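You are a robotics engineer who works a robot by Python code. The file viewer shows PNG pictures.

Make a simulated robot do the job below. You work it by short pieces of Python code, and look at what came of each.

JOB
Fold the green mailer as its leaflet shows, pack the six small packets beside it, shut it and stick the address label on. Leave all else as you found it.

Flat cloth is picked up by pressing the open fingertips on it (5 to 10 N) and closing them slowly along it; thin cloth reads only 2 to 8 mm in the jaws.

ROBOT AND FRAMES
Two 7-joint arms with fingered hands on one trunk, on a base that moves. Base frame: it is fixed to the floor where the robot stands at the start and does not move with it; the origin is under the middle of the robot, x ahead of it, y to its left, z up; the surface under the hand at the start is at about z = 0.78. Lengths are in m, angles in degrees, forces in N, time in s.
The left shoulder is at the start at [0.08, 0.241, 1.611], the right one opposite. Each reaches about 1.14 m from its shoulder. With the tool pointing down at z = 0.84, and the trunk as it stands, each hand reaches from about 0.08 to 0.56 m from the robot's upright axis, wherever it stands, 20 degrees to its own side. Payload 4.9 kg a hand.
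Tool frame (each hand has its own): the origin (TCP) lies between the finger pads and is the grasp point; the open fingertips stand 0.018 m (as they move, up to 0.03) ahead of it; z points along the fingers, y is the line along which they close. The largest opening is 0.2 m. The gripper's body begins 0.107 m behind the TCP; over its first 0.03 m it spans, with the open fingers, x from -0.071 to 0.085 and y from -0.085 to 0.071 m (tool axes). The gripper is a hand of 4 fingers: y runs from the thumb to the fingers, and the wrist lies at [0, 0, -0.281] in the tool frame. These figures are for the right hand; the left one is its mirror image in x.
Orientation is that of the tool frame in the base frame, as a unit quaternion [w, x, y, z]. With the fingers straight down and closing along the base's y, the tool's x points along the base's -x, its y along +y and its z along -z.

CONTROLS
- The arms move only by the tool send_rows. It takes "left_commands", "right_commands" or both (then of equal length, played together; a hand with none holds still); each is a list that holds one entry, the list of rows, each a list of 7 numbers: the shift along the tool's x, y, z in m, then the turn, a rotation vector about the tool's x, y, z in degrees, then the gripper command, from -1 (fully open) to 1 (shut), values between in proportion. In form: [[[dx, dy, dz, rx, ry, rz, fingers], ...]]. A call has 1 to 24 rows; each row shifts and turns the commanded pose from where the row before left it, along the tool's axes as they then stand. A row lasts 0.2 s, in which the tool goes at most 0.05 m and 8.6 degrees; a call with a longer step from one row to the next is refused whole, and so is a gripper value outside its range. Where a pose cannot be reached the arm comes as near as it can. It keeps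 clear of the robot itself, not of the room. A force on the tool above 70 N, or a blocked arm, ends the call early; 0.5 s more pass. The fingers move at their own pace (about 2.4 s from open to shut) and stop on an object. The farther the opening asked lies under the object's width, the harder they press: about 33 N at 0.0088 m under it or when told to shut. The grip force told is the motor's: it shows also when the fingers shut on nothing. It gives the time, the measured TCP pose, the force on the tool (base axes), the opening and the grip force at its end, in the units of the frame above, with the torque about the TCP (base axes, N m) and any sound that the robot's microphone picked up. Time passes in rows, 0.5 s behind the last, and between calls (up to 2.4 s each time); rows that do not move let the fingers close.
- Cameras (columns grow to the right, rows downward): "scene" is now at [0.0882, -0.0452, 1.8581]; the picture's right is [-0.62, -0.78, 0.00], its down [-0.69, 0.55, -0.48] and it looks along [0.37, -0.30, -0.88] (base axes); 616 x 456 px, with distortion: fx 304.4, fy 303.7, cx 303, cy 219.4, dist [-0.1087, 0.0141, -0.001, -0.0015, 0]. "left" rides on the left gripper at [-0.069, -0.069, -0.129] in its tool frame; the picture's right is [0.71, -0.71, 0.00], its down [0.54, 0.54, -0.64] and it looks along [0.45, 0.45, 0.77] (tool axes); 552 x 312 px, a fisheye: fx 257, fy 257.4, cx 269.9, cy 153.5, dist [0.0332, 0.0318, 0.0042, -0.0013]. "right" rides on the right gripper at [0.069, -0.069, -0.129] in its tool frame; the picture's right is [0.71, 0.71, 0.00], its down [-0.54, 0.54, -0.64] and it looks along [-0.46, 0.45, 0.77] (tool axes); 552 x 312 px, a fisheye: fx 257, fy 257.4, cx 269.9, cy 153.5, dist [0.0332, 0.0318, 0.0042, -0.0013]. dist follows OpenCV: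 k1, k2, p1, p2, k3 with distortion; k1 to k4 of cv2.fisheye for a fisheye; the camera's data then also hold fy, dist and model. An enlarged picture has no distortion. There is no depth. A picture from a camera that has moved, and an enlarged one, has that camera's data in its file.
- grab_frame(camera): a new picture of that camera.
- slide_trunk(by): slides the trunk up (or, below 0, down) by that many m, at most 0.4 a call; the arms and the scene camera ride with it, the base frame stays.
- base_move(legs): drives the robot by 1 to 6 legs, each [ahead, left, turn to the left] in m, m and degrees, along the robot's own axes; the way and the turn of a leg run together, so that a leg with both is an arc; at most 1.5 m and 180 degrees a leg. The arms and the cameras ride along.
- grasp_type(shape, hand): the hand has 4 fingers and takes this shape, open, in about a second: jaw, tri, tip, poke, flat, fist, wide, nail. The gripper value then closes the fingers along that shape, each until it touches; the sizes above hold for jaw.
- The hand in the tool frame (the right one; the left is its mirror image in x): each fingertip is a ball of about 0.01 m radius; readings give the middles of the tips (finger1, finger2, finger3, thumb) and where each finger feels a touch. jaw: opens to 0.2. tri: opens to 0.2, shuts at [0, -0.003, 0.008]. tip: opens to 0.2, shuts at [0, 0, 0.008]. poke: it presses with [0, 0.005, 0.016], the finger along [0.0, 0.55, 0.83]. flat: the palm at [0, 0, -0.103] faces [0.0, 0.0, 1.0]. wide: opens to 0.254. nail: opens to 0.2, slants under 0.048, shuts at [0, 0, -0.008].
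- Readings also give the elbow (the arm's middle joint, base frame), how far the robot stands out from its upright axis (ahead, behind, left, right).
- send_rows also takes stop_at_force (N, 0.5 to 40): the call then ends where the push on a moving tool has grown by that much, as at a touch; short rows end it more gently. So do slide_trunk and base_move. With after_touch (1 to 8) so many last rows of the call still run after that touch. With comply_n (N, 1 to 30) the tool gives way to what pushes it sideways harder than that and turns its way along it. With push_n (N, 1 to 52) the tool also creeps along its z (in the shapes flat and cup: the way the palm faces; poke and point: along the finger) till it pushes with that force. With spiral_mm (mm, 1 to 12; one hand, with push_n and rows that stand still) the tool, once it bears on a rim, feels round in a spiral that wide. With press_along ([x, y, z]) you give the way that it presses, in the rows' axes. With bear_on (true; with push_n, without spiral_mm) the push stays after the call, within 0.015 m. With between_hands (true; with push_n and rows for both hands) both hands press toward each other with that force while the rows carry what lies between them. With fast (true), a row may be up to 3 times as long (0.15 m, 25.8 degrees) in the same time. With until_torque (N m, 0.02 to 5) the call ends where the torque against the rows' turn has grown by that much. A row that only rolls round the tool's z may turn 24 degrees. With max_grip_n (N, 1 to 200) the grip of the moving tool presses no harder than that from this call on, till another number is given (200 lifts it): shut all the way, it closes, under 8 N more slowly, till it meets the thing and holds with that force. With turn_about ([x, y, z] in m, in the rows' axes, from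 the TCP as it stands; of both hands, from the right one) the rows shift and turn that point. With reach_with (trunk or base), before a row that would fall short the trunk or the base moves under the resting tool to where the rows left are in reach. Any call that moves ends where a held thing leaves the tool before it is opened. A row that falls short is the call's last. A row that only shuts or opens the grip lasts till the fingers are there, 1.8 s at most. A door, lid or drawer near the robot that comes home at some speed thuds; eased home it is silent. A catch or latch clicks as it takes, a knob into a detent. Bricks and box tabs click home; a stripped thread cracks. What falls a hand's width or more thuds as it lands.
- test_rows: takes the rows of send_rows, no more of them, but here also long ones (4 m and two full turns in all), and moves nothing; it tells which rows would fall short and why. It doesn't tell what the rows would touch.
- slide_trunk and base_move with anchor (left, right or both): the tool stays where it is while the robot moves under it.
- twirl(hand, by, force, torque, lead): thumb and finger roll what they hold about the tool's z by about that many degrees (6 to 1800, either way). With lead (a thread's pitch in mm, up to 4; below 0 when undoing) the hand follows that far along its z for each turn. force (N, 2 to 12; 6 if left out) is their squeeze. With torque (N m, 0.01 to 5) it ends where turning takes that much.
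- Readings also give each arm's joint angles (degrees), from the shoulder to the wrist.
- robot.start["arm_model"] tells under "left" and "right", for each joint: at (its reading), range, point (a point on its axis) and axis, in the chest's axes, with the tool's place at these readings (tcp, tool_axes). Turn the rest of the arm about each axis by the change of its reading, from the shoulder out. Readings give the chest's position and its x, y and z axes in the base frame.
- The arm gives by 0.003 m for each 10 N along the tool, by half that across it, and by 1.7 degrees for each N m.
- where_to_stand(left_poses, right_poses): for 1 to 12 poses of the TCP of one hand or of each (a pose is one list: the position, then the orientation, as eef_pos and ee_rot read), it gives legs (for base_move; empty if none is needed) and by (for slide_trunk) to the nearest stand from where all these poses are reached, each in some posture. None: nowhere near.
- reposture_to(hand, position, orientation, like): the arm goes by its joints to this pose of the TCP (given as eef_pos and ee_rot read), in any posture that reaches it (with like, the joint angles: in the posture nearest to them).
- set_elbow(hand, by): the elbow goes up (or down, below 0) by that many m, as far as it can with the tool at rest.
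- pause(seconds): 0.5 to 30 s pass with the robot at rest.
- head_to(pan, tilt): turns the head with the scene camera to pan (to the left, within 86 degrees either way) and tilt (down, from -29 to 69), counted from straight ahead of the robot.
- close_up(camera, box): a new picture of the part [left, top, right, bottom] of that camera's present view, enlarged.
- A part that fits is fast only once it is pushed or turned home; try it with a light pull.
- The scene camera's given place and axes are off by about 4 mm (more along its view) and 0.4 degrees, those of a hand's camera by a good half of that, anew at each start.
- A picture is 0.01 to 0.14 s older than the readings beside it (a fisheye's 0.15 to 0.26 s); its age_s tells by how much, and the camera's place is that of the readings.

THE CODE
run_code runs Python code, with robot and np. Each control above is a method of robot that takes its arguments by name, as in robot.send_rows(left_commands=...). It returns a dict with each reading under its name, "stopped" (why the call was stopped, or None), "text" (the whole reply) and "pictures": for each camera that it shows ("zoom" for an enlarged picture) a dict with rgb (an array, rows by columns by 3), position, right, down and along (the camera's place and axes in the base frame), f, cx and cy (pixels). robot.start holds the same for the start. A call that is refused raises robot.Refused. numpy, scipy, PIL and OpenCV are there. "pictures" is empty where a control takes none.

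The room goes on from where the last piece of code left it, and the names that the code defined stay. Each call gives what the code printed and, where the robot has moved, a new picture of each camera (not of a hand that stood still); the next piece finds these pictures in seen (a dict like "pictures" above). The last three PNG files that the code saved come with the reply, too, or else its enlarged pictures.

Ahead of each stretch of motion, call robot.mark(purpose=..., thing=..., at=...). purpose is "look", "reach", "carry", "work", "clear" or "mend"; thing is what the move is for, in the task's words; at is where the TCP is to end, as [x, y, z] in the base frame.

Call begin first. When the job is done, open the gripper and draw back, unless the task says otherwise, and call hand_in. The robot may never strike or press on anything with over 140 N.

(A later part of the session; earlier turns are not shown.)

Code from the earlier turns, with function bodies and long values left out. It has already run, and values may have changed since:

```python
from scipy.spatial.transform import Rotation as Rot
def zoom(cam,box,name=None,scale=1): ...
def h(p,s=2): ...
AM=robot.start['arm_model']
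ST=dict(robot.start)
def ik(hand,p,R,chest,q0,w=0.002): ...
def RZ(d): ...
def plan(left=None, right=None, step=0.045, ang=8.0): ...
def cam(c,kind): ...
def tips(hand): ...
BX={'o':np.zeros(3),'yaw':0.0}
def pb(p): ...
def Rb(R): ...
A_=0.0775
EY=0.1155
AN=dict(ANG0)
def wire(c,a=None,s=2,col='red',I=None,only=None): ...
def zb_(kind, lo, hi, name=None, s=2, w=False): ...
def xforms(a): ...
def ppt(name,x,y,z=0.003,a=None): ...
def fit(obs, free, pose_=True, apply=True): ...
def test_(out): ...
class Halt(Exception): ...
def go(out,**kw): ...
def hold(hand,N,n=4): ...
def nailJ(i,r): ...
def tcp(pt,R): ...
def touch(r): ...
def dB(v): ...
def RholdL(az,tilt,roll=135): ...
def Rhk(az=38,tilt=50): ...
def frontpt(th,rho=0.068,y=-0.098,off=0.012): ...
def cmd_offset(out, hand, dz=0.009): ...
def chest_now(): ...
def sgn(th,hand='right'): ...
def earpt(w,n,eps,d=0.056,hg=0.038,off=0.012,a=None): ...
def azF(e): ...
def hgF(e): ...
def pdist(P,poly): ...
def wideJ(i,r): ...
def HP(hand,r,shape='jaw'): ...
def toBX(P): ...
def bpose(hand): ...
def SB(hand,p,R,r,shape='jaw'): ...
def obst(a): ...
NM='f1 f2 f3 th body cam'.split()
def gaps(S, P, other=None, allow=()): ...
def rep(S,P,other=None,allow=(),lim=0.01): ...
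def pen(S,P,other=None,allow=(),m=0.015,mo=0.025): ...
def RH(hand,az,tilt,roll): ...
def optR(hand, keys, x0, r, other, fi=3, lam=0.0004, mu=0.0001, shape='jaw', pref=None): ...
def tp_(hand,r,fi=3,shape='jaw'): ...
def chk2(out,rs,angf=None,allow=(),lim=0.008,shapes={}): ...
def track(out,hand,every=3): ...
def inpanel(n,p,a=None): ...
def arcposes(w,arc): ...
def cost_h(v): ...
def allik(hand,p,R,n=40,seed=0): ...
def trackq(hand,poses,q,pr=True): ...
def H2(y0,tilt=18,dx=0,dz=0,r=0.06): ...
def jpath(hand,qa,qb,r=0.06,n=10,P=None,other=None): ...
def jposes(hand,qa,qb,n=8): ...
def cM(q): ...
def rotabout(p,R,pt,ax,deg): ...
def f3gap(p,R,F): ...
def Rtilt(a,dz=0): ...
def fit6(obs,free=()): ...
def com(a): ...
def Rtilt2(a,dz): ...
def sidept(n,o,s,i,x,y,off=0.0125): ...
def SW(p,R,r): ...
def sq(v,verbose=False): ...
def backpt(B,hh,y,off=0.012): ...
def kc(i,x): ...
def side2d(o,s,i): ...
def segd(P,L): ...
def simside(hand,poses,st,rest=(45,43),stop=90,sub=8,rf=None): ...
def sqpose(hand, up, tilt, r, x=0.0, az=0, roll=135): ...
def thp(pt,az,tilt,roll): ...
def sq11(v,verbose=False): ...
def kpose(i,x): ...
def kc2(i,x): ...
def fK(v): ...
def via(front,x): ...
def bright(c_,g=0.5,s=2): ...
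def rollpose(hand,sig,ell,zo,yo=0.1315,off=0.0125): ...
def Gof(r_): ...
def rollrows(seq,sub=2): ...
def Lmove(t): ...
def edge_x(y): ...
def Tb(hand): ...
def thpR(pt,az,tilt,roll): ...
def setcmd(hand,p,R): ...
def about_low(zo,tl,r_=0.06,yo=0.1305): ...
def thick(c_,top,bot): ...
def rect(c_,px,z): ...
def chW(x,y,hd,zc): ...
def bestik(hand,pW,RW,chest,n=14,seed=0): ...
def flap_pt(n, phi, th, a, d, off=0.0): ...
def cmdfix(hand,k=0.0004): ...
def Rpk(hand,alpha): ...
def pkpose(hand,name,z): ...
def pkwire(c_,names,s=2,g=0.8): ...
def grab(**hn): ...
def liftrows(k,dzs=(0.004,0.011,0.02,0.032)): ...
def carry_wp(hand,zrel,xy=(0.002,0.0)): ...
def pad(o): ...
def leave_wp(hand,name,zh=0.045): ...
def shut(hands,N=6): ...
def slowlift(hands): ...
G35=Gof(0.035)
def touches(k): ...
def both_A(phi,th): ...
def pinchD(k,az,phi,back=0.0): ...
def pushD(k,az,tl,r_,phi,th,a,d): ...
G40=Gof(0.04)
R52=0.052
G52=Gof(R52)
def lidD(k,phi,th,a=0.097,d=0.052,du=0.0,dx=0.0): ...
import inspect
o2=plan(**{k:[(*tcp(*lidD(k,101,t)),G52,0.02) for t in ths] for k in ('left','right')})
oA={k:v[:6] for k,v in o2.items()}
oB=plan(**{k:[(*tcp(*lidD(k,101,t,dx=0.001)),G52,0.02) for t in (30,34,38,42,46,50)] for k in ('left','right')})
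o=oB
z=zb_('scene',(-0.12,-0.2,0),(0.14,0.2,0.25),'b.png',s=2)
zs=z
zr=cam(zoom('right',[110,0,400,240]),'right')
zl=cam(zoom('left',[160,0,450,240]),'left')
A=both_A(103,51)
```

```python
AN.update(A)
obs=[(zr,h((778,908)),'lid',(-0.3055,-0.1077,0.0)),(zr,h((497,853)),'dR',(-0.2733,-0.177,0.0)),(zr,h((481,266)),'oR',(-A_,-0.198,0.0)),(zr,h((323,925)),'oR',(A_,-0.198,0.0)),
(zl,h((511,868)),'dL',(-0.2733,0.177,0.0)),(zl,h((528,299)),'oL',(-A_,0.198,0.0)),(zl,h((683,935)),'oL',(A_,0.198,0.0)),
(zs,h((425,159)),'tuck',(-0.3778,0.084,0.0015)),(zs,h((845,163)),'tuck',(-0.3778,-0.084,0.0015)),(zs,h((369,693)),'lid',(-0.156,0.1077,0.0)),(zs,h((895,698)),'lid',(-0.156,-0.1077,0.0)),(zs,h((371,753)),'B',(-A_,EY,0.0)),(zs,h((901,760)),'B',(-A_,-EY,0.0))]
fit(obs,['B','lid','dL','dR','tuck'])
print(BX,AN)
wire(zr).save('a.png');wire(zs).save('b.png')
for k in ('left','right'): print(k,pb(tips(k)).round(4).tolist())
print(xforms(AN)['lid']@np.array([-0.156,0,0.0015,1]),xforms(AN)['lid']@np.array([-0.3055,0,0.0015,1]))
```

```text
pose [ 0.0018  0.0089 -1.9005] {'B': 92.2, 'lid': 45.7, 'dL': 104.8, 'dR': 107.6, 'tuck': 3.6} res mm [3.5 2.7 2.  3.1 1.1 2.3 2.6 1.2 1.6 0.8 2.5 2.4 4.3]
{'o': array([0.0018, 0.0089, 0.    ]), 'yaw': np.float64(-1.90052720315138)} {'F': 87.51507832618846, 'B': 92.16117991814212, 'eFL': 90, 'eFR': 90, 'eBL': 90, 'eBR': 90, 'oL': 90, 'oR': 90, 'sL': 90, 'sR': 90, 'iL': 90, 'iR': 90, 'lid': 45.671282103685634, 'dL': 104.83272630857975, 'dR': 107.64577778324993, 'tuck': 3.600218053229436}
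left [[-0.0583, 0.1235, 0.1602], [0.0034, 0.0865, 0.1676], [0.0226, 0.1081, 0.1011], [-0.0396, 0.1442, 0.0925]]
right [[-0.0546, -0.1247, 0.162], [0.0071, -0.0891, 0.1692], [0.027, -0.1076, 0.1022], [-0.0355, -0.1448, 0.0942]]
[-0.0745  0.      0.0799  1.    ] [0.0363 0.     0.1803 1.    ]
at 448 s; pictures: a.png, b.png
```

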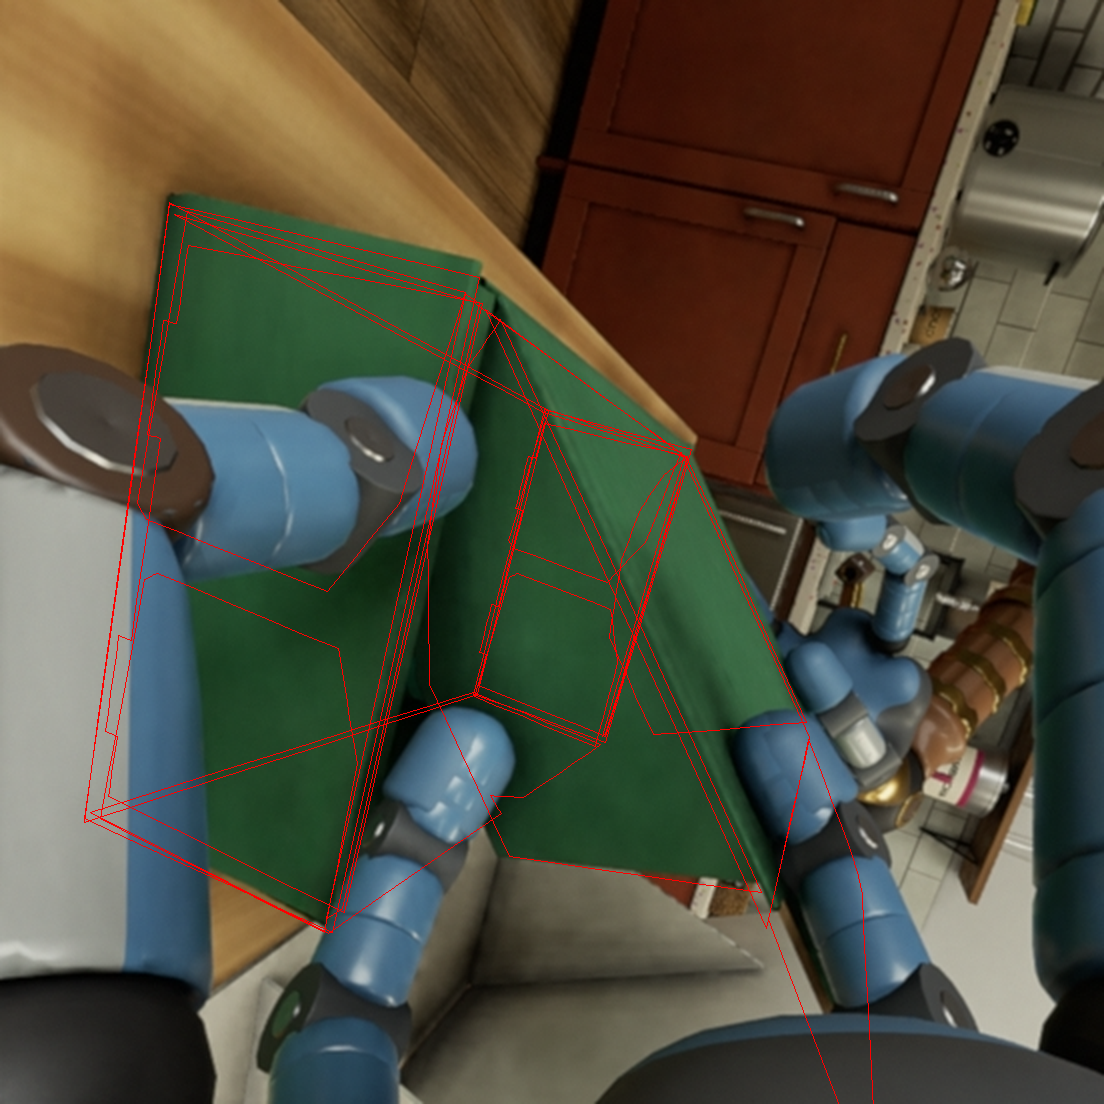

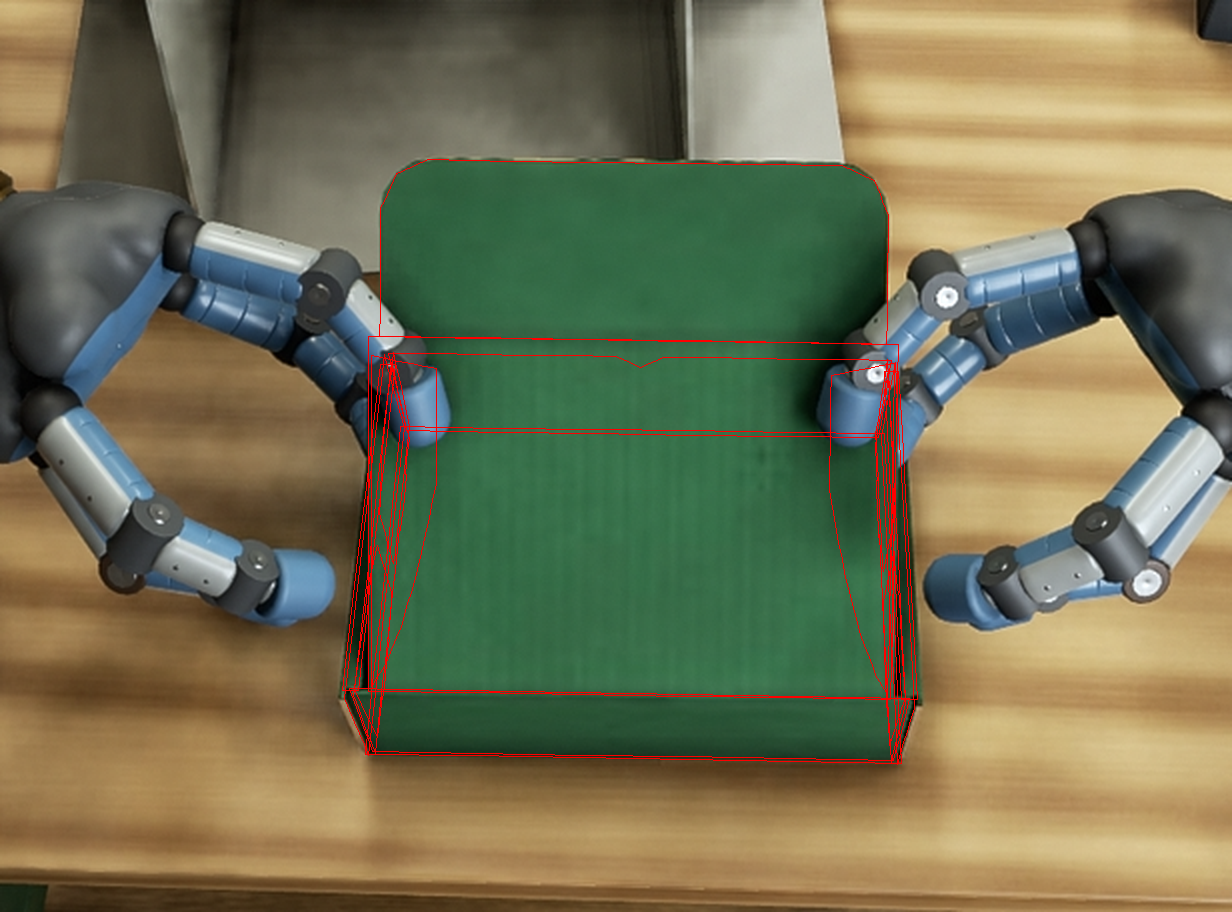

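```python
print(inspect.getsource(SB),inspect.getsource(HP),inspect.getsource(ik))
ch=chest_now()
def TA(psi,th=48.5,dR=88,dL=103):
    A=dict(AN);A['lid']=th+90-A['B'];A['tuck']=psi;A['dR']=dR;A['dL']=dL;return A
def tuckfr(A):
    X=xforms(A)['tuck'];Hh=(X@np.array([-0.3055,0,0.0015,1]))[:3];return Hh,-X[:3,0],-X[:3,2]   # hinge, along, outer normal
def pinchT(psi,beta,s,y,th=48.5,q=0,back=0.0):
    Hh,u,n=tuckfr(TA(psi,th));zt=np.cos(np.radians(beta))*np.array([0,1.,0])-np.sin(np.radians(beta))*u
    w=np.cross(n,zt);R=np.c_[w,n,zt]
    if np.linalg.det(R)<0: R[:,0]*=-1
    R=R@RZ(45+90*q);return Hh+u*s+[0,y,0]-zt*(0.008+back),R
pR,RR=bpose('right')
for q in range(4):
    p,R=pinchT(0,0,0.05,-0.09,q=q);print(q,round(np.degrees(Rot.from_matrix(RR.T@R).magnitude())),round(np.degrees(Rot.from_matrix(RR.T@pinchT(80,0,0.05,-0.09,q=q)[1]).magnitude())))
print(tuckfr(TA(0)))
```

```text
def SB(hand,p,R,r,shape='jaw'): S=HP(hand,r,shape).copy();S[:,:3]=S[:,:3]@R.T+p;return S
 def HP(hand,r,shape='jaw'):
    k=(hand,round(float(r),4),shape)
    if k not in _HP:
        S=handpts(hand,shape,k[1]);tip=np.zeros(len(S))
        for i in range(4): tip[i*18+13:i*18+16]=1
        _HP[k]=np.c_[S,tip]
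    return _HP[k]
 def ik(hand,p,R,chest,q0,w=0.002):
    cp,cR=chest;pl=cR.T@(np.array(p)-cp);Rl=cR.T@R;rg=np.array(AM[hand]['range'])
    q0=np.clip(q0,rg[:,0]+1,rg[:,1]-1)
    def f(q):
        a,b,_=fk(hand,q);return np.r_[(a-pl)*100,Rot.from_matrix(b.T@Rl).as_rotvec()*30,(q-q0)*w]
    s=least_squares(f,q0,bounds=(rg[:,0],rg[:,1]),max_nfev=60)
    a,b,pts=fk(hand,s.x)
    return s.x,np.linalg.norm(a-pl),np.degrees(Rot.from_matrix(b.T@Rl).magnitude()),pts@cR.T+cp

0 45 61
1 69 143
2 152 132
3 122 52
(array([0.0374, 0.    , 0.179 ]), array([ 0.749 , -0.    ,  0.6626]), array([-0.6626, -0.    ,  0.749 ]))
at 448 s; pictures: none, as the robot has not moved
```

```python
def minrep(k,p,R,r,A,skip=(),other=None):
    g=gaps(SB(k,p,R,r),obst(A),other);m={n:d.min() for n,d in g.items() if n not in skip};n=min(m,key=m.get);S=SB(k,p,R,r);return round(m[n]*1000),n,NM[int(S[g[n].argmin(),4])]
for beta in (-15,0,15,30):
  for s in (0.04,0.05):
    for y in (-0.090,):
        print(beta,s,y,[minrep('right',*pinchT(ps,beta,s,y),0.0155,TA(ps),skip=('tuck',)) for ps in (0,40,60,70,80,90)])
for beta in (-15,0,15,30):
    print('beta',beta);trackq('right',[tcp(*pinchT(ps,beta,0.05,-0.09)) for ps in (0,20,40,60,80)],np.array(ST['right_joint angles'],float))
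print(AM['right']['range'])
```

```text
-15 0.04 -0.09 [(6, 'dR', 'th'), (-7, 'dR', 'th'), (-10, 'dR', 'th'), (-11, 'dR', 'th'), (-11, 'dR', 'th'), (-11, 'dR', 'th')]
-15 0.05 -0.09 [(13, 'dR', 'th'), (-2, 'dR', 'th'), (-8, 'dR', 'th'), (-10, 'dR', 'th'), (-10, 'dR', 'th'), (-11, 'dR', 'th')]
0 0.04 -0.09 [(16, 'lid', 'th'), (3, 'dR', 'th'), (-4, 'dR', 'th'), (-8, 'dR', 'th'), (-9, 'dR', 'th'), (-9, 'dR', 'th')]
0 0.05 -0.09 [(23, 'lid', 'th'), (10, 'dR', 'th'), (1, 'dR', 'th'), (-2, 'dR', 'th'), (-8, 'dR', 'th'), (-10, 'dR', 'th')]
15 0.04 -0.09 [(18, 'lid', 'th'), (12, 'dR', 'th'), (3, 'dR', 'th'), (-2, 'dR', 'th'), (-8, 'dR', 'th'), (-13, 'dR', 'th')]
15 0.05 -0.09 [(28, 'lid', 'th'), (20, 'dR', 'th'), (9, 'dR', 'th'), (3, 'dR', 'th'), (-3, 'dR', 'th'), (-10, 'dR', 'th')]
30 0.04 -0.09 [(19, 'lid', 'th'), (19, 'dR', 'th'), (8, 'dR', 'th'), (2, 'dR', 'th'), (-5, 'dR', 'th'), (-12, 'iR', 'f3')]
30 0.05 -0.09 [(29, 'lid', 'th'), (28, 'dR', 'th'), (15, 'dR', 'th'), (8, 'dR', 'th'), (0, 'dR', 'th'), (-15, 'table', 'body')]
beta -15
[  95.   38. -122.   98.  143.  -57. -107.] 0.0 0.0 el [-0.35 -0.52  0.28]
[  91.   43. -124.   99.  147.  -48.  -91.] 0.0 0.0 el [-0.33 -0.55  0.31]
[  87.   49. -126.  101.  153.  -41.  -75.] 0.0 0.0 el [-0.31 -0.58  0.34]
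[  81.   55. -129.  102.  159.  -35.  -60.] 0.0 0.0 el [-0.27 -0.61  0.37]
[  76.   60. -131.  102.  164.  -32.  -44.] 0.0 0.0 el [-0.24 -0.62  0.4 ]
beta 0
[  82.   46. -115.   97.  139.  -59. -100.] 0.0 0.0 el [-0.28 -0.56  0.33]
[  78.   48. -116.   94.  145.  -58.  -86.] 0.0 0.0 el [-0.25 -0.57  0.34]
[  75.   51. -118.   91.  151.  -57.  -72.] 0.0 0.0 el [-0.23 -0.58  0.35]
[  72.   53. -121.   89.  158.  -56.  -58.] 0.0 0.0 el [-0.22 -0.58  0.36]
[  70.   55. -125.   88.  164.  -55.  -44.] 0.0 0.0 el [-0.2  -0.58  0.38]
beta 15
[  70.   55. -111.   96.  137.  -62.  -95.] 0.0 0.0 el [-0.2  -0.59  0.38]
[  65.   55. -111.   88.  145.  -67.  -84.] 0.0 0.0 el [-0.17 -0.57  0.38]
[  61.   54. -113.   80.  153.  -72.  -72.] 0.0 0.0 el [-0.16 -0.55  0.37]
[  59.   52. -116.   74.  160.  -75.  -60.] 0.0 0.0 el [-0.15 -0.54  0.36]
[  59.   50. -118.   71.  164.  -77.  -45.] 0.0 0.0 el [-0.16 -0.53  0.35]
beta 30
[  60.   63. -109.   94.  136.  -67.  -91.] 0.0 0.0 el [-0.13 -0.58  0.44]
[  54.   60. -109.   81.  146.  -77.  -84.] 0.0 0.0 el [-0.1  -0.55  0.42]
[  48.   57. -110.   68.  154.  -86.  -74.] 0.0 0.0 el [-0.08 -0.51  0.4 ]
[  44.   52. -111.   57.  162.  -94.  -63.] 0.0 0.0 el [-0.08 -0.47  0.37]
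[  43.   45. -107.   50.  164. -100.  -47.] 0.0 0.0 el [-0.11 -0.44  0.33]
[[-107.0, 107.0], [-66.0, 124.0], [-147.0, 147.0], [2.0, 147.0], [-164.0, 164.0], [-115.0, 115.0], [-172.0, 172.0]]
at 448 s; pictures: none, as the robot has not moved
```

```python
BT,ST_,YT=20,0.054,-0.086
print([minrep('right',*pinchT(ps,BT,ST_,YT),0.0155,TA(ps),skip=('tuck',)) for ps in (0,40,60,70,75,80,85)])
for k in ('left','right'): setcmd(k,*o[k][-1][:2])
cmdL=o['left'][-1]
p0,R0=bpose('right');p1,R1=pinchT(3,BT,ST_,YT,th=47,back=0.045)
Rm=R0@Rot.from_rotvec(Rot.from_matrix(R0.T@R1).as_rotvec()*0.25).as_matrix()
o2=plan(right=[(*tcp(p0+[0.004,-0.035,0.010],Rm),G52,0.02),(*tcp(p1+[-0.01,-0.01,-0.008],R1),G40,0.025),(*tcp(p1,R1),G35,0.02)])
n=len(o2['right']);print(n,G35,G40,G52)
chk2(o2,{'left':R52,'right':lambda i:R52 if i<3 else 0.045},angf=lambda i:TA(2,47,dR=100 if i==0 else 88),lim=0.012)
track(o2,'right',2);print(test_(o2)['text'][:200])
oo={'right':[(*tcp(*pinchT(ps,BT,ST_,YT)),1) for ps in range(0,81,8)]}
print(test_({'right':o2['right']+oo['right']})['text'][:400])
```

```text
[(32, 'lid', 'th'), (25, 'dR', 'th'), (12, 'dR', 'th'), (5, 'dR', 'th'), (2, 'dR', 'th'), (-2, 'dR', 'th'), (-6, 'F', 'f3')]
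8 0.5 0.4 0.16000000000000014
0 [('right', {'lid': (3, 'f2'), 'dR': (3, 'f2')})]
0 [  67.   65. -123.   97.  136.  -64.  -76.] err 0.0 0.0 elbow [-0.17 -0.61  0.44]
2 [  70.   64. -120.   96.  137.  -66.  -83.] err 0.0 0.0 elbow [-0.19 -0.62  0.44]
4 [  70.   62. -115.   95.  138.  -67.  -89.] err 0.0 0.0 elbow [-0.19 -0.61  0.43]
6 [  70.   60. -110.   93.  139.  -69.  -95.] err 0.0 0.0 elbow [-0.19 -0.6   0.41]
7 [  68.   60. -109.   93.  140.  -68.  -94.] err 0.0 0.0 elbow [-0.18 -0.6   0.42]
every row is in reach
right fingertips at the last pose, as now bent (base frame): [[0.702, -0.508, 1.013], [0.645, -0.51, 1.057], [0.601, -0.492, 1.002], [0.659, -0.489, 0.957]]
every row is in reach
right fingertips at the last pose, as now bent (base frame): [[0.652, -0.532, 0.976], [0.593, -0.534, 0.933], [0.634, -0.552, 0.876], [0.694, -0.55, 0.919]]
at 448 s; pictures: scene
```

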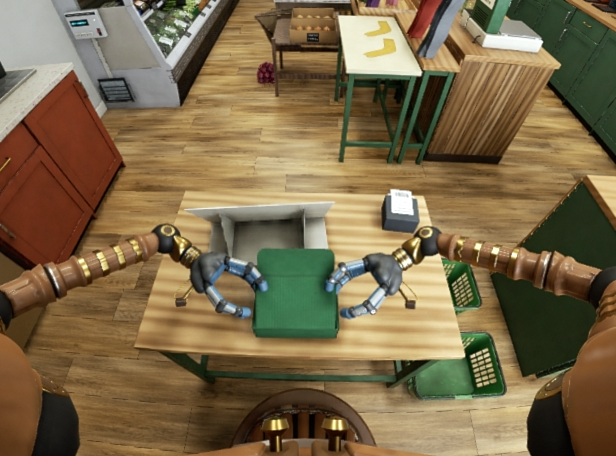

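```python
robot.mark(purpose='reach',thing='tuck flap of the green mailer',at=list(map(float,o2['right'][-1][0])))
r=go(o2,stop_at_force=8);o['right']=o2['right']
for k in ('left','right'): print(k,pb(tips(k)).round(4).tolist())
zs=zb_('scene',(-0.12,-0.2,0),(0.14,0.2,0.25))
wire(zs,TA(3,47)).save('a.png')
zr=cam(zoom('right',[130,0,420,260]),'right');wire(zr,TA(3,47)).save('b.png')
```

```text
right err mm [-0.8  1.   0.8] deg 0.52
right p [ 0.6516 -0.4905  1.0091] F [0.2, -0.8, 0.5] T [0.02, 0.03, 0.02] w 0.0487 0.0 q [68.7, 59.4, -108.6, 94.3, 138.5, -67.4, -93.1] el [1.0845, -0.1643, 1.1939]
  > left_touch: [-, [0.008, 0.0503, 0.0081], [0.0522, 0.006, 0.0196], -]
left [[-0.0588, 0.1235, 0.1601], [0.0036, 0.0863, 0.1684], [0.0239, 0.1072, 0.1015], [-0.0397, 0.1441, 0.0925]]
right [[0.0561, -0.1371, 0.2308], [0.0913, -0.1209, 0.261], [0.1225, -0.1199, 0.2235], [0.0876, -0.1379, 0.1938]]
at 455 s; pictures: scene, right, a.png, b.png
```

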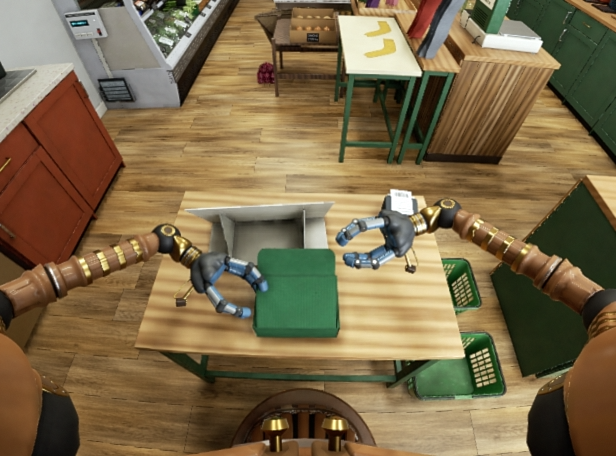

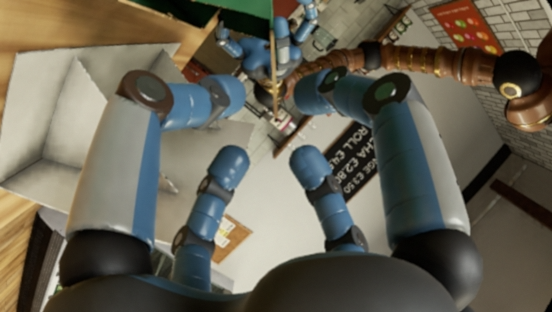

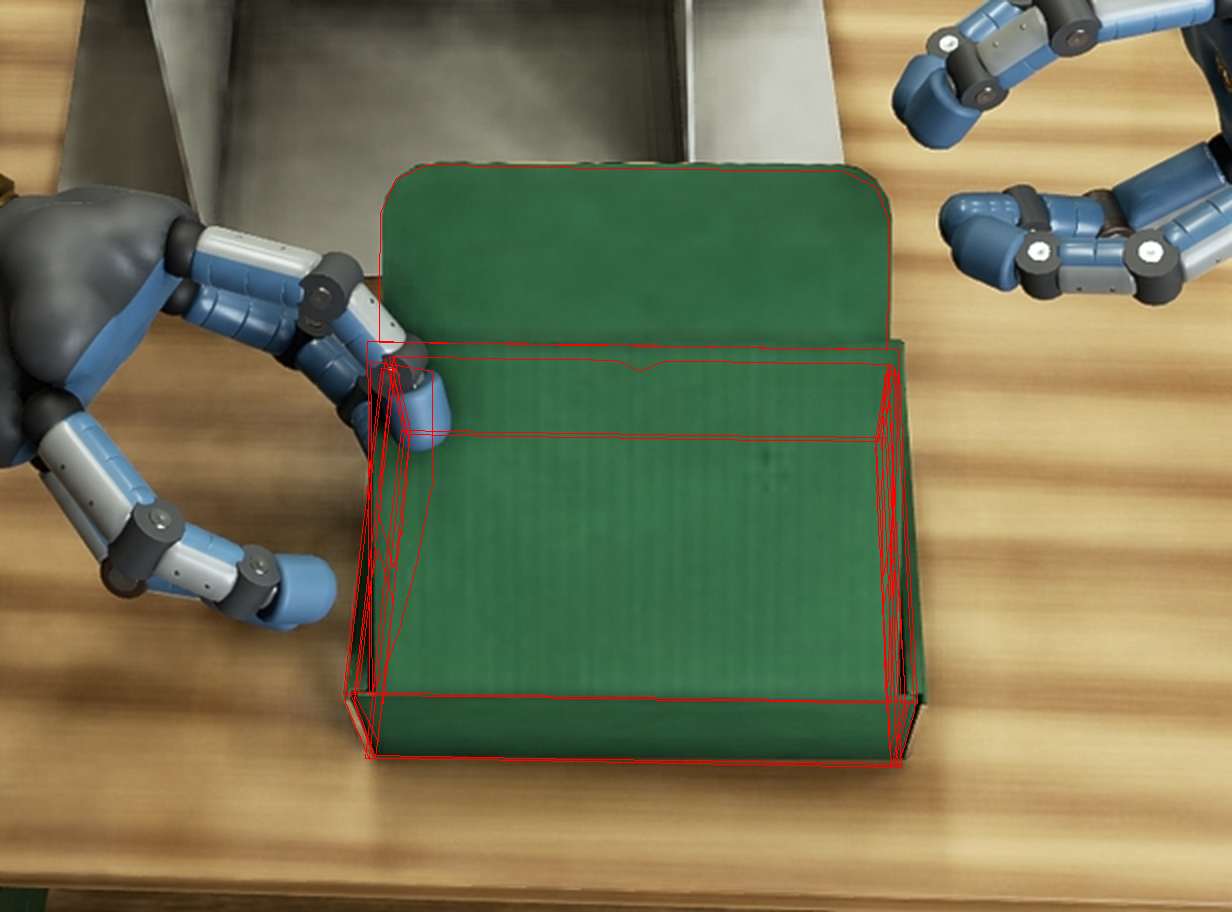

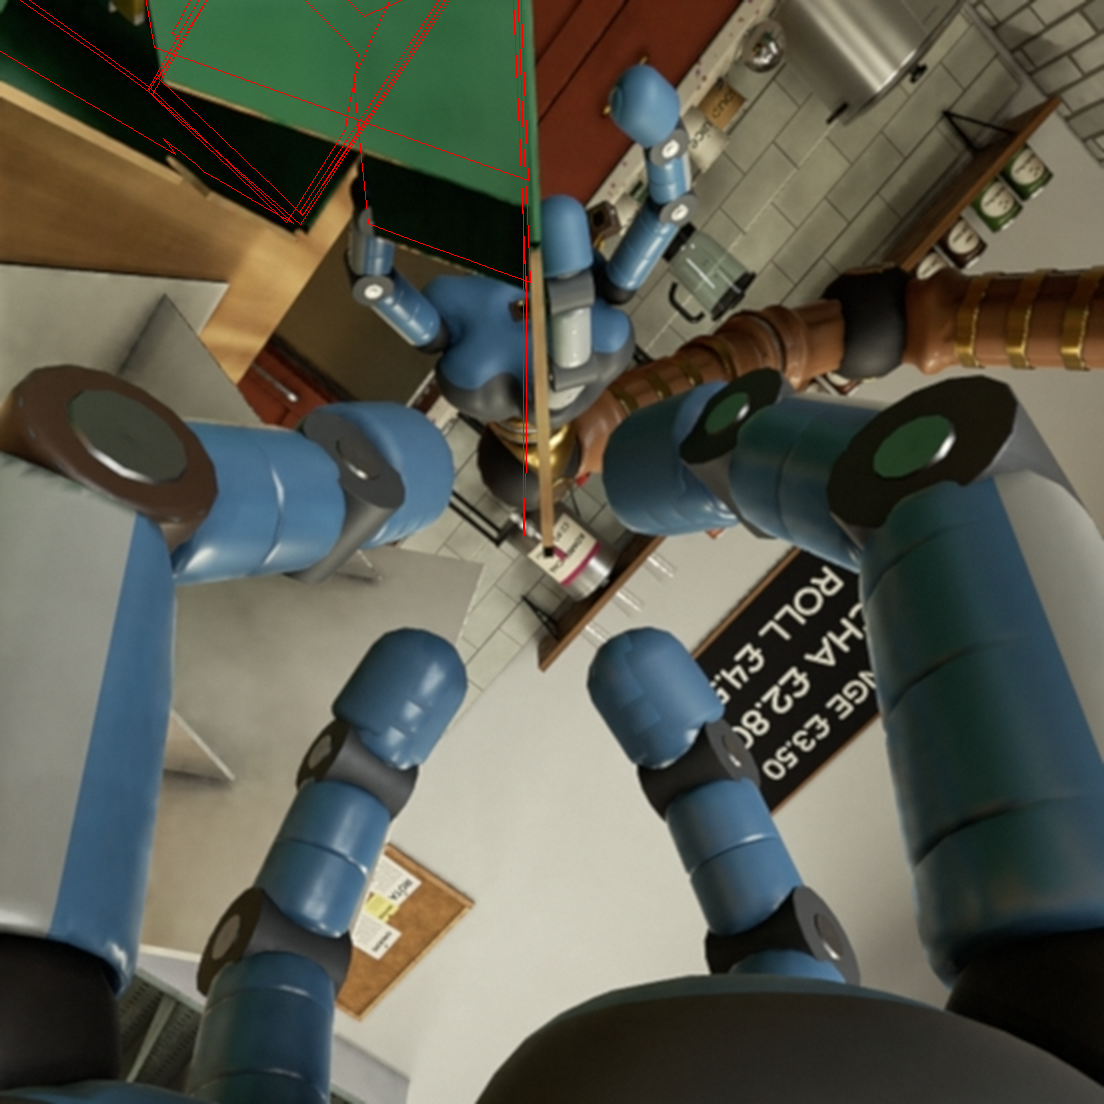

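```python
AN.update(TA(3,47))
obs=[(zr,h((536,245)),'lid',(-0.3055,-0.1077,0.0015)),(zr,h((163,80)),'dR',(-0.2733,-0.177,0.0)),(zr,h((298,230)),'F',(0.155,EY,0.0015)),(zr,h((548,550)),'tuck',(-0.372,-0.097,0.0015)),
(zs,h((904,341)),'lid',(-0.3055,-0.1077,0.0)),(zs,h((425,162)),'tuck',(-0.3778,0.084,0.0015)),(zs,h((848,164)),'tuck',(-0.3778,-0.084,0.0015)),(zs,h((373,694)),'lid',(-0.156,0.1077,0.0)),(zs,h((901,695)),'lid',(-0.156,-0.1077,0.0)),(zs,h((376,756)),'B',(-A_,EY,0.0)),(zs,h((906,759)),'B',(-A_,-EY,0.0))]
fit(obs,['B','lid','dR','tuck'])
wire(zr).save('a.png');wire(zs).save('b.png')
print(AN['lid']+AN['B']-90,tuckfr(AN))
```

```text
pose [ 0.0047  0.0069 -0.9792] {'B': 92.7, 'lid': 42.6, 'dR': 91.4, 'tuck': 1.8} res mm [0.5 1.1 3.7 0.6 0.8 1.3 1.  1.3 1.2 2.4 2.3]
45.28190312884274 (array([0.0324, 0.    , 0.1851]), array([ 0.7329, -0.    ,  0.6804]), array([-0.6804, -0.    ,  0.7329]))
at 455 s; pictures: a.png, b.png
```

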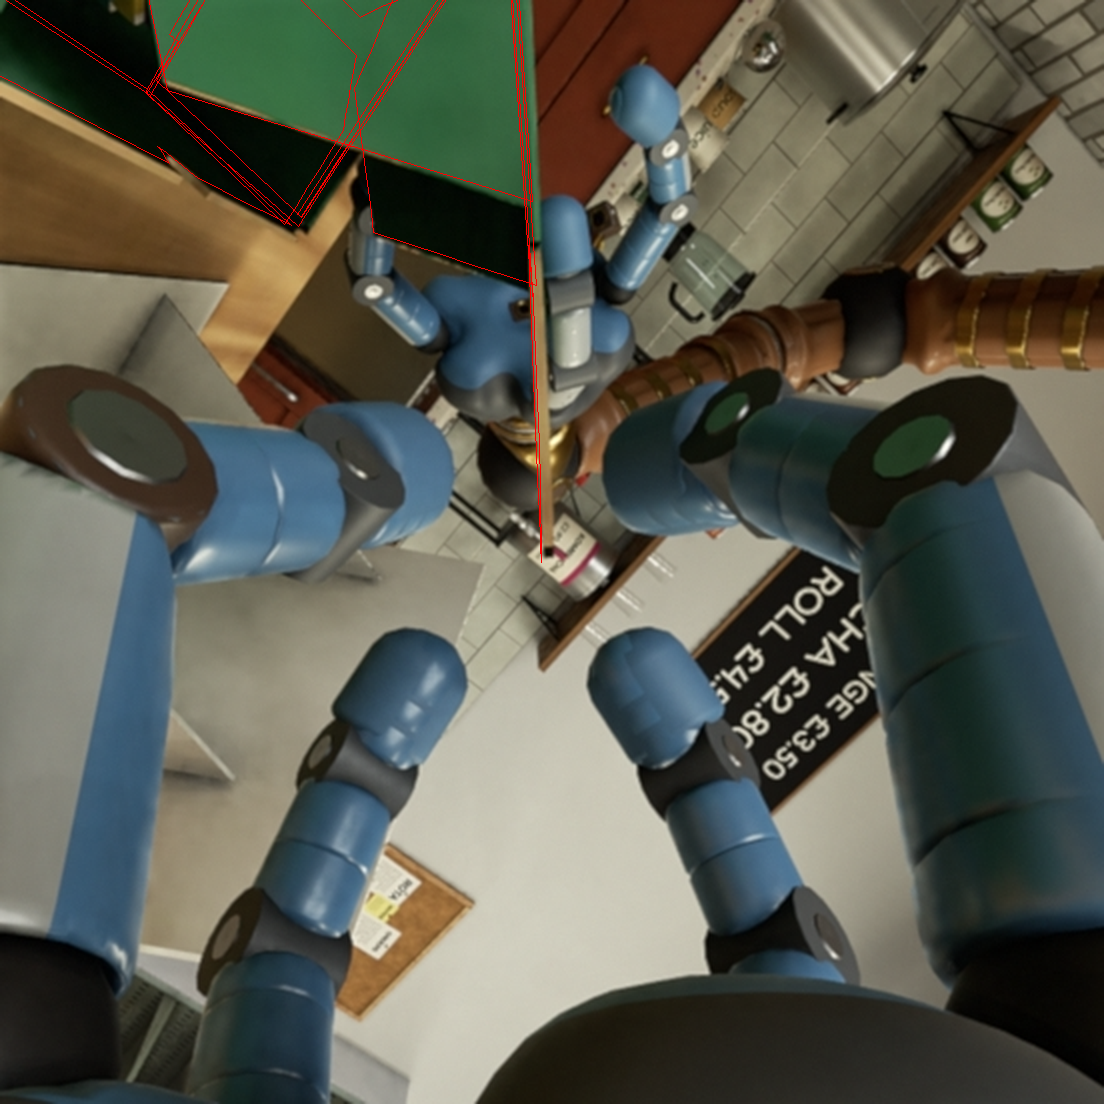

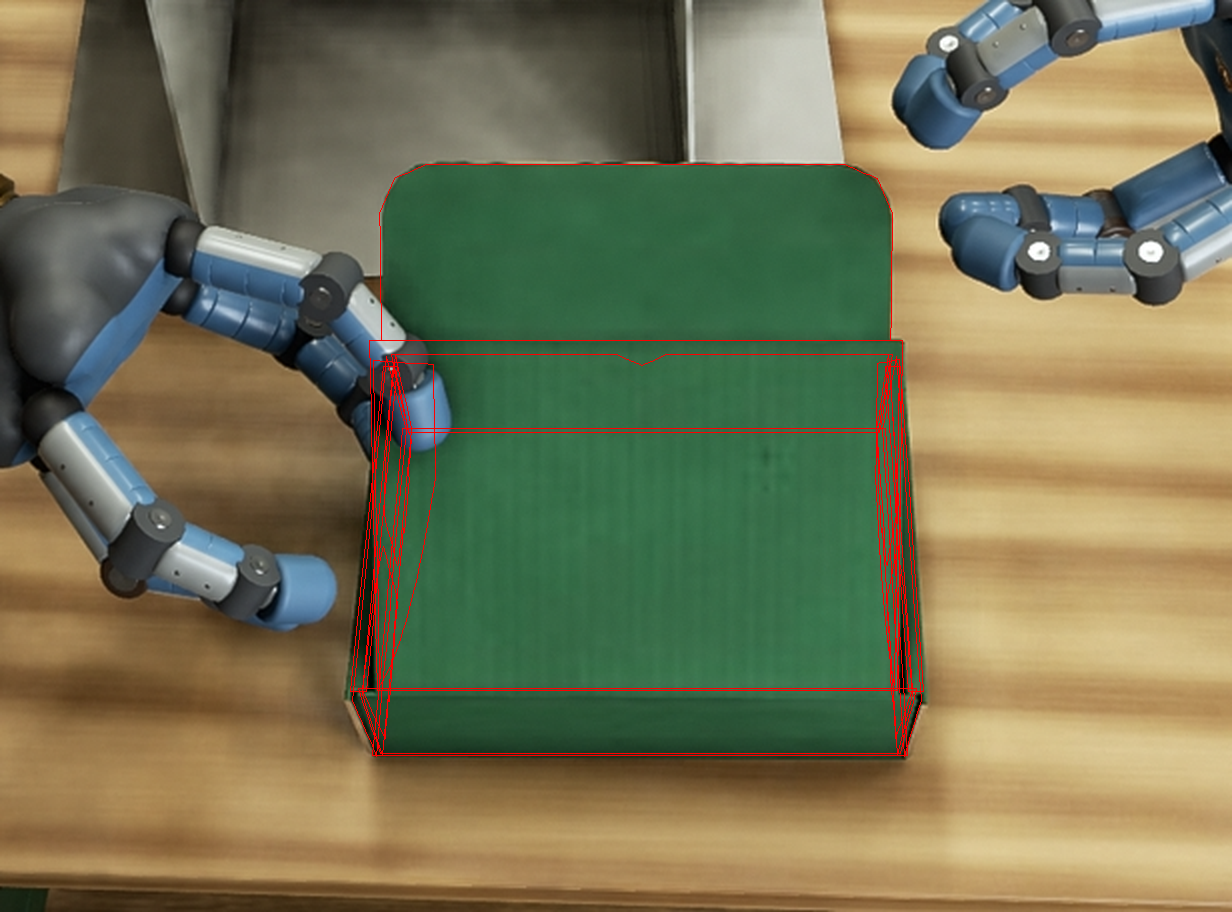

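```python
setcmd('right',*o['right'][-1][:2])
pp=tcp(*pinchT(2,BT,ST_,YT,th=45.5))
o2=plan(right=[(*tcp(*pinchT(2,BT,ST_,YT,th=45.5,back=0.02)),G35,0.025),(*pp,0.6,0.012)])
o2['right']+=[(*pp,1.0)]*3
chk2(o2,{'left':R52,'right':0.032},lim=0.010)
robot.mark(purpose='reach',thing='tuck flap of the green mailer',at=list(map(float,pp[0])))
r=go(o2);o['right']=o2['right']
for k in ('left','right'): print(k,pb(tips(k)).round(4).tolist())
zs=zb_('scene',(-0.12,-0.2,0),(0.14,0.2,0.25))
wire(zs).save('a.png')
```

```text
1 [('right', {'tuck': (9, 'f1')})]
2 [('right', {'tuck': (9, 'f2')})]
3 [('right', {'tuck': (9, 'f2')})]
4 [('right', {'tuck': (9, 'f2')})]
5 [('right', {'tuck': (9, 'f2')})]
right err mm [ 1.9 -1.3  1.9] deg 0.48
right p [ 0.6483 -0.5354  1.0049] F [0.2, -1.3, 0.3] T [-0.01, 0.02, 0.0] w 0.0064 32.4 q [66.9, 58.6, -110.0, 97.6, 136.5, -62.3, -93.7] el [1.0717, -0.1728, 1.187]
  > left_touch: [-, [0.008, 0.0494, 0.0082], [0.0497, 0.0059, 0.0187], -]
  > right_touch: [[0.006, -0.0014, 0.0063], [-0.0012, 0.0073, 0.0066], [-0.0042, 0.001, 0.0074], [0.0021, -0.0058, 0.007]]
left [[-0.0597, 0.1261, 0.1601], [0.0021, 0.0879, 0.1684], [0.0221, 0.1095, 0.1023], [-0.0403, 0.1464, 0.0925]]
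right [[0.0604, -0.089, 0.225], [0.07, -0.0835, 0.2338], [0.081, -0.0835, 0.2221], [0.0706, -0.0895, 0.2129]]
at 458 s; pictures: scene, right, a.png
```

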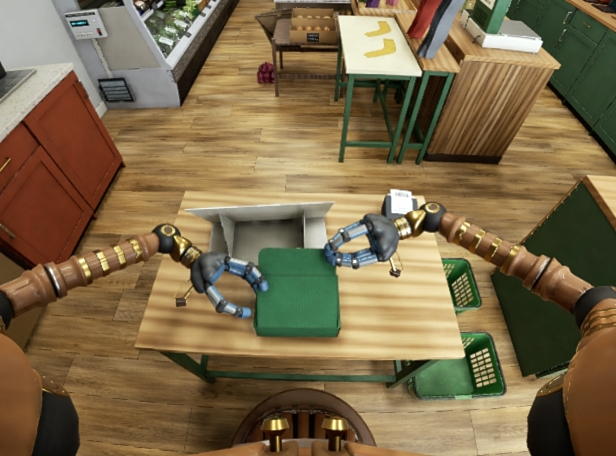

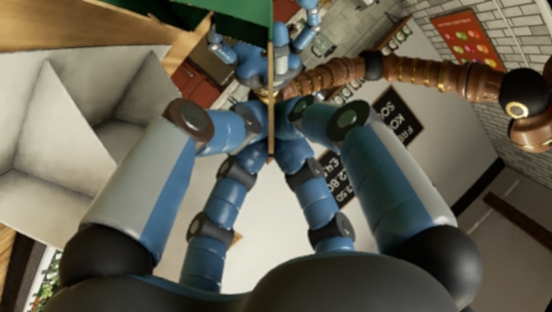

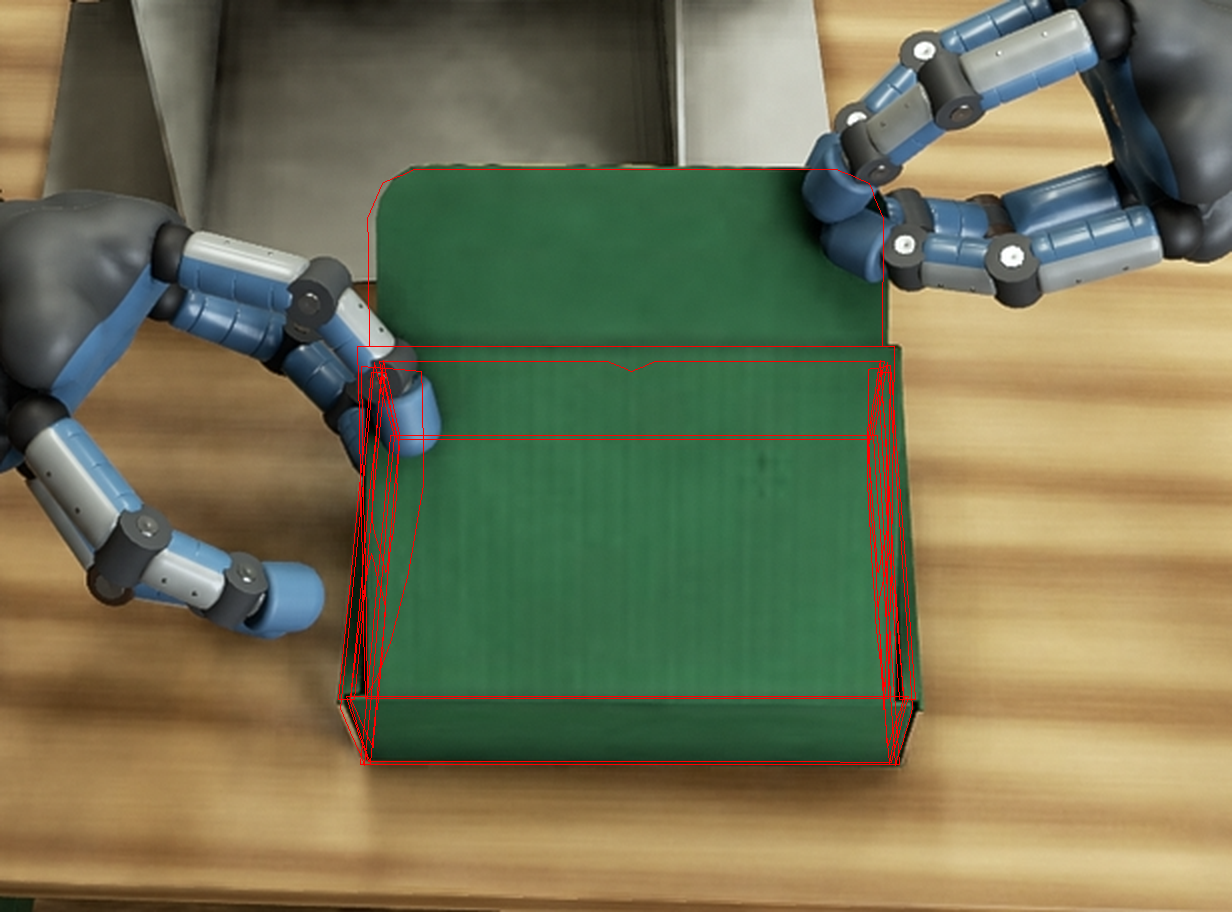

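```python
setcmd('right',*o['right'][-1][:2])
pss=np.linspace(2,77,11)[1:];thv=np.linspace(45.5,48,11)[1:]
o2=plan(right=[(*tcp(*pinchT(a,BT,ST_,YT,th=b)),1.0,0.02) for a,b in zip(pss,thv)],ang=8.5)
print(len(o2['right']))
robot.mark(purpose='work',thing='tuck flap of the green mailer',at=list(map(float,o2['right'][-1][0])))
r=go(o2,stop_at_force=10);o['right']=o2['right']
for k in ('left','right'): print(k,pb(tips(k)).round(4).tolist())
zs=zb_('scene',(-0.12,-0.2,0),(0.14,0.2,0.25))
wire(zs,TA(77,48,91)).save('a.png')
zr=cam(zoom('right',[130,0,420,260]),'right');wire(zr,TA(77,48,91)).save('b.png')
```

```text
10
right err mm [-1.5 -1.1  0.8] deg 0.83
right p [ 0.6364 -0.5318  0.9282] F [0.1, 3.3, 0.5] T [-0.01, 0.21, 0.01] w 0.0067 32.8 q [57.5, 36.5, -95.3, 64.2, 142.1, -90.8, -36.5] el [1.0296, -0.2939, 1.0698]
  > left_touch: [-, -, [0.0503, 0.0059, 0.0183], -]
  > right_touch: [[0.0065, -0.0003, 0.0067], [-0.0003, 0.0074, 0.0069], [-0.004, 0.001, 0.0067], [0.0026, -0.0062, 0.0069]]
left [[-0.0596, 0.1264, 0.16], [0.0023, 0.0882, 0.1681], [0.0225, 0.1092, 0.1002], [-0.0403, 0.1468, 0.0924]]
right [[0.0814, -0.0879, 0.1602], [0.0932, -0.0833, 0.1543], [0.0849, -0.084, 0.1407], [0.0727, -0.0883, 0.1473]]
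at 462 s; pictures: scene, right, a.png, b.png
```

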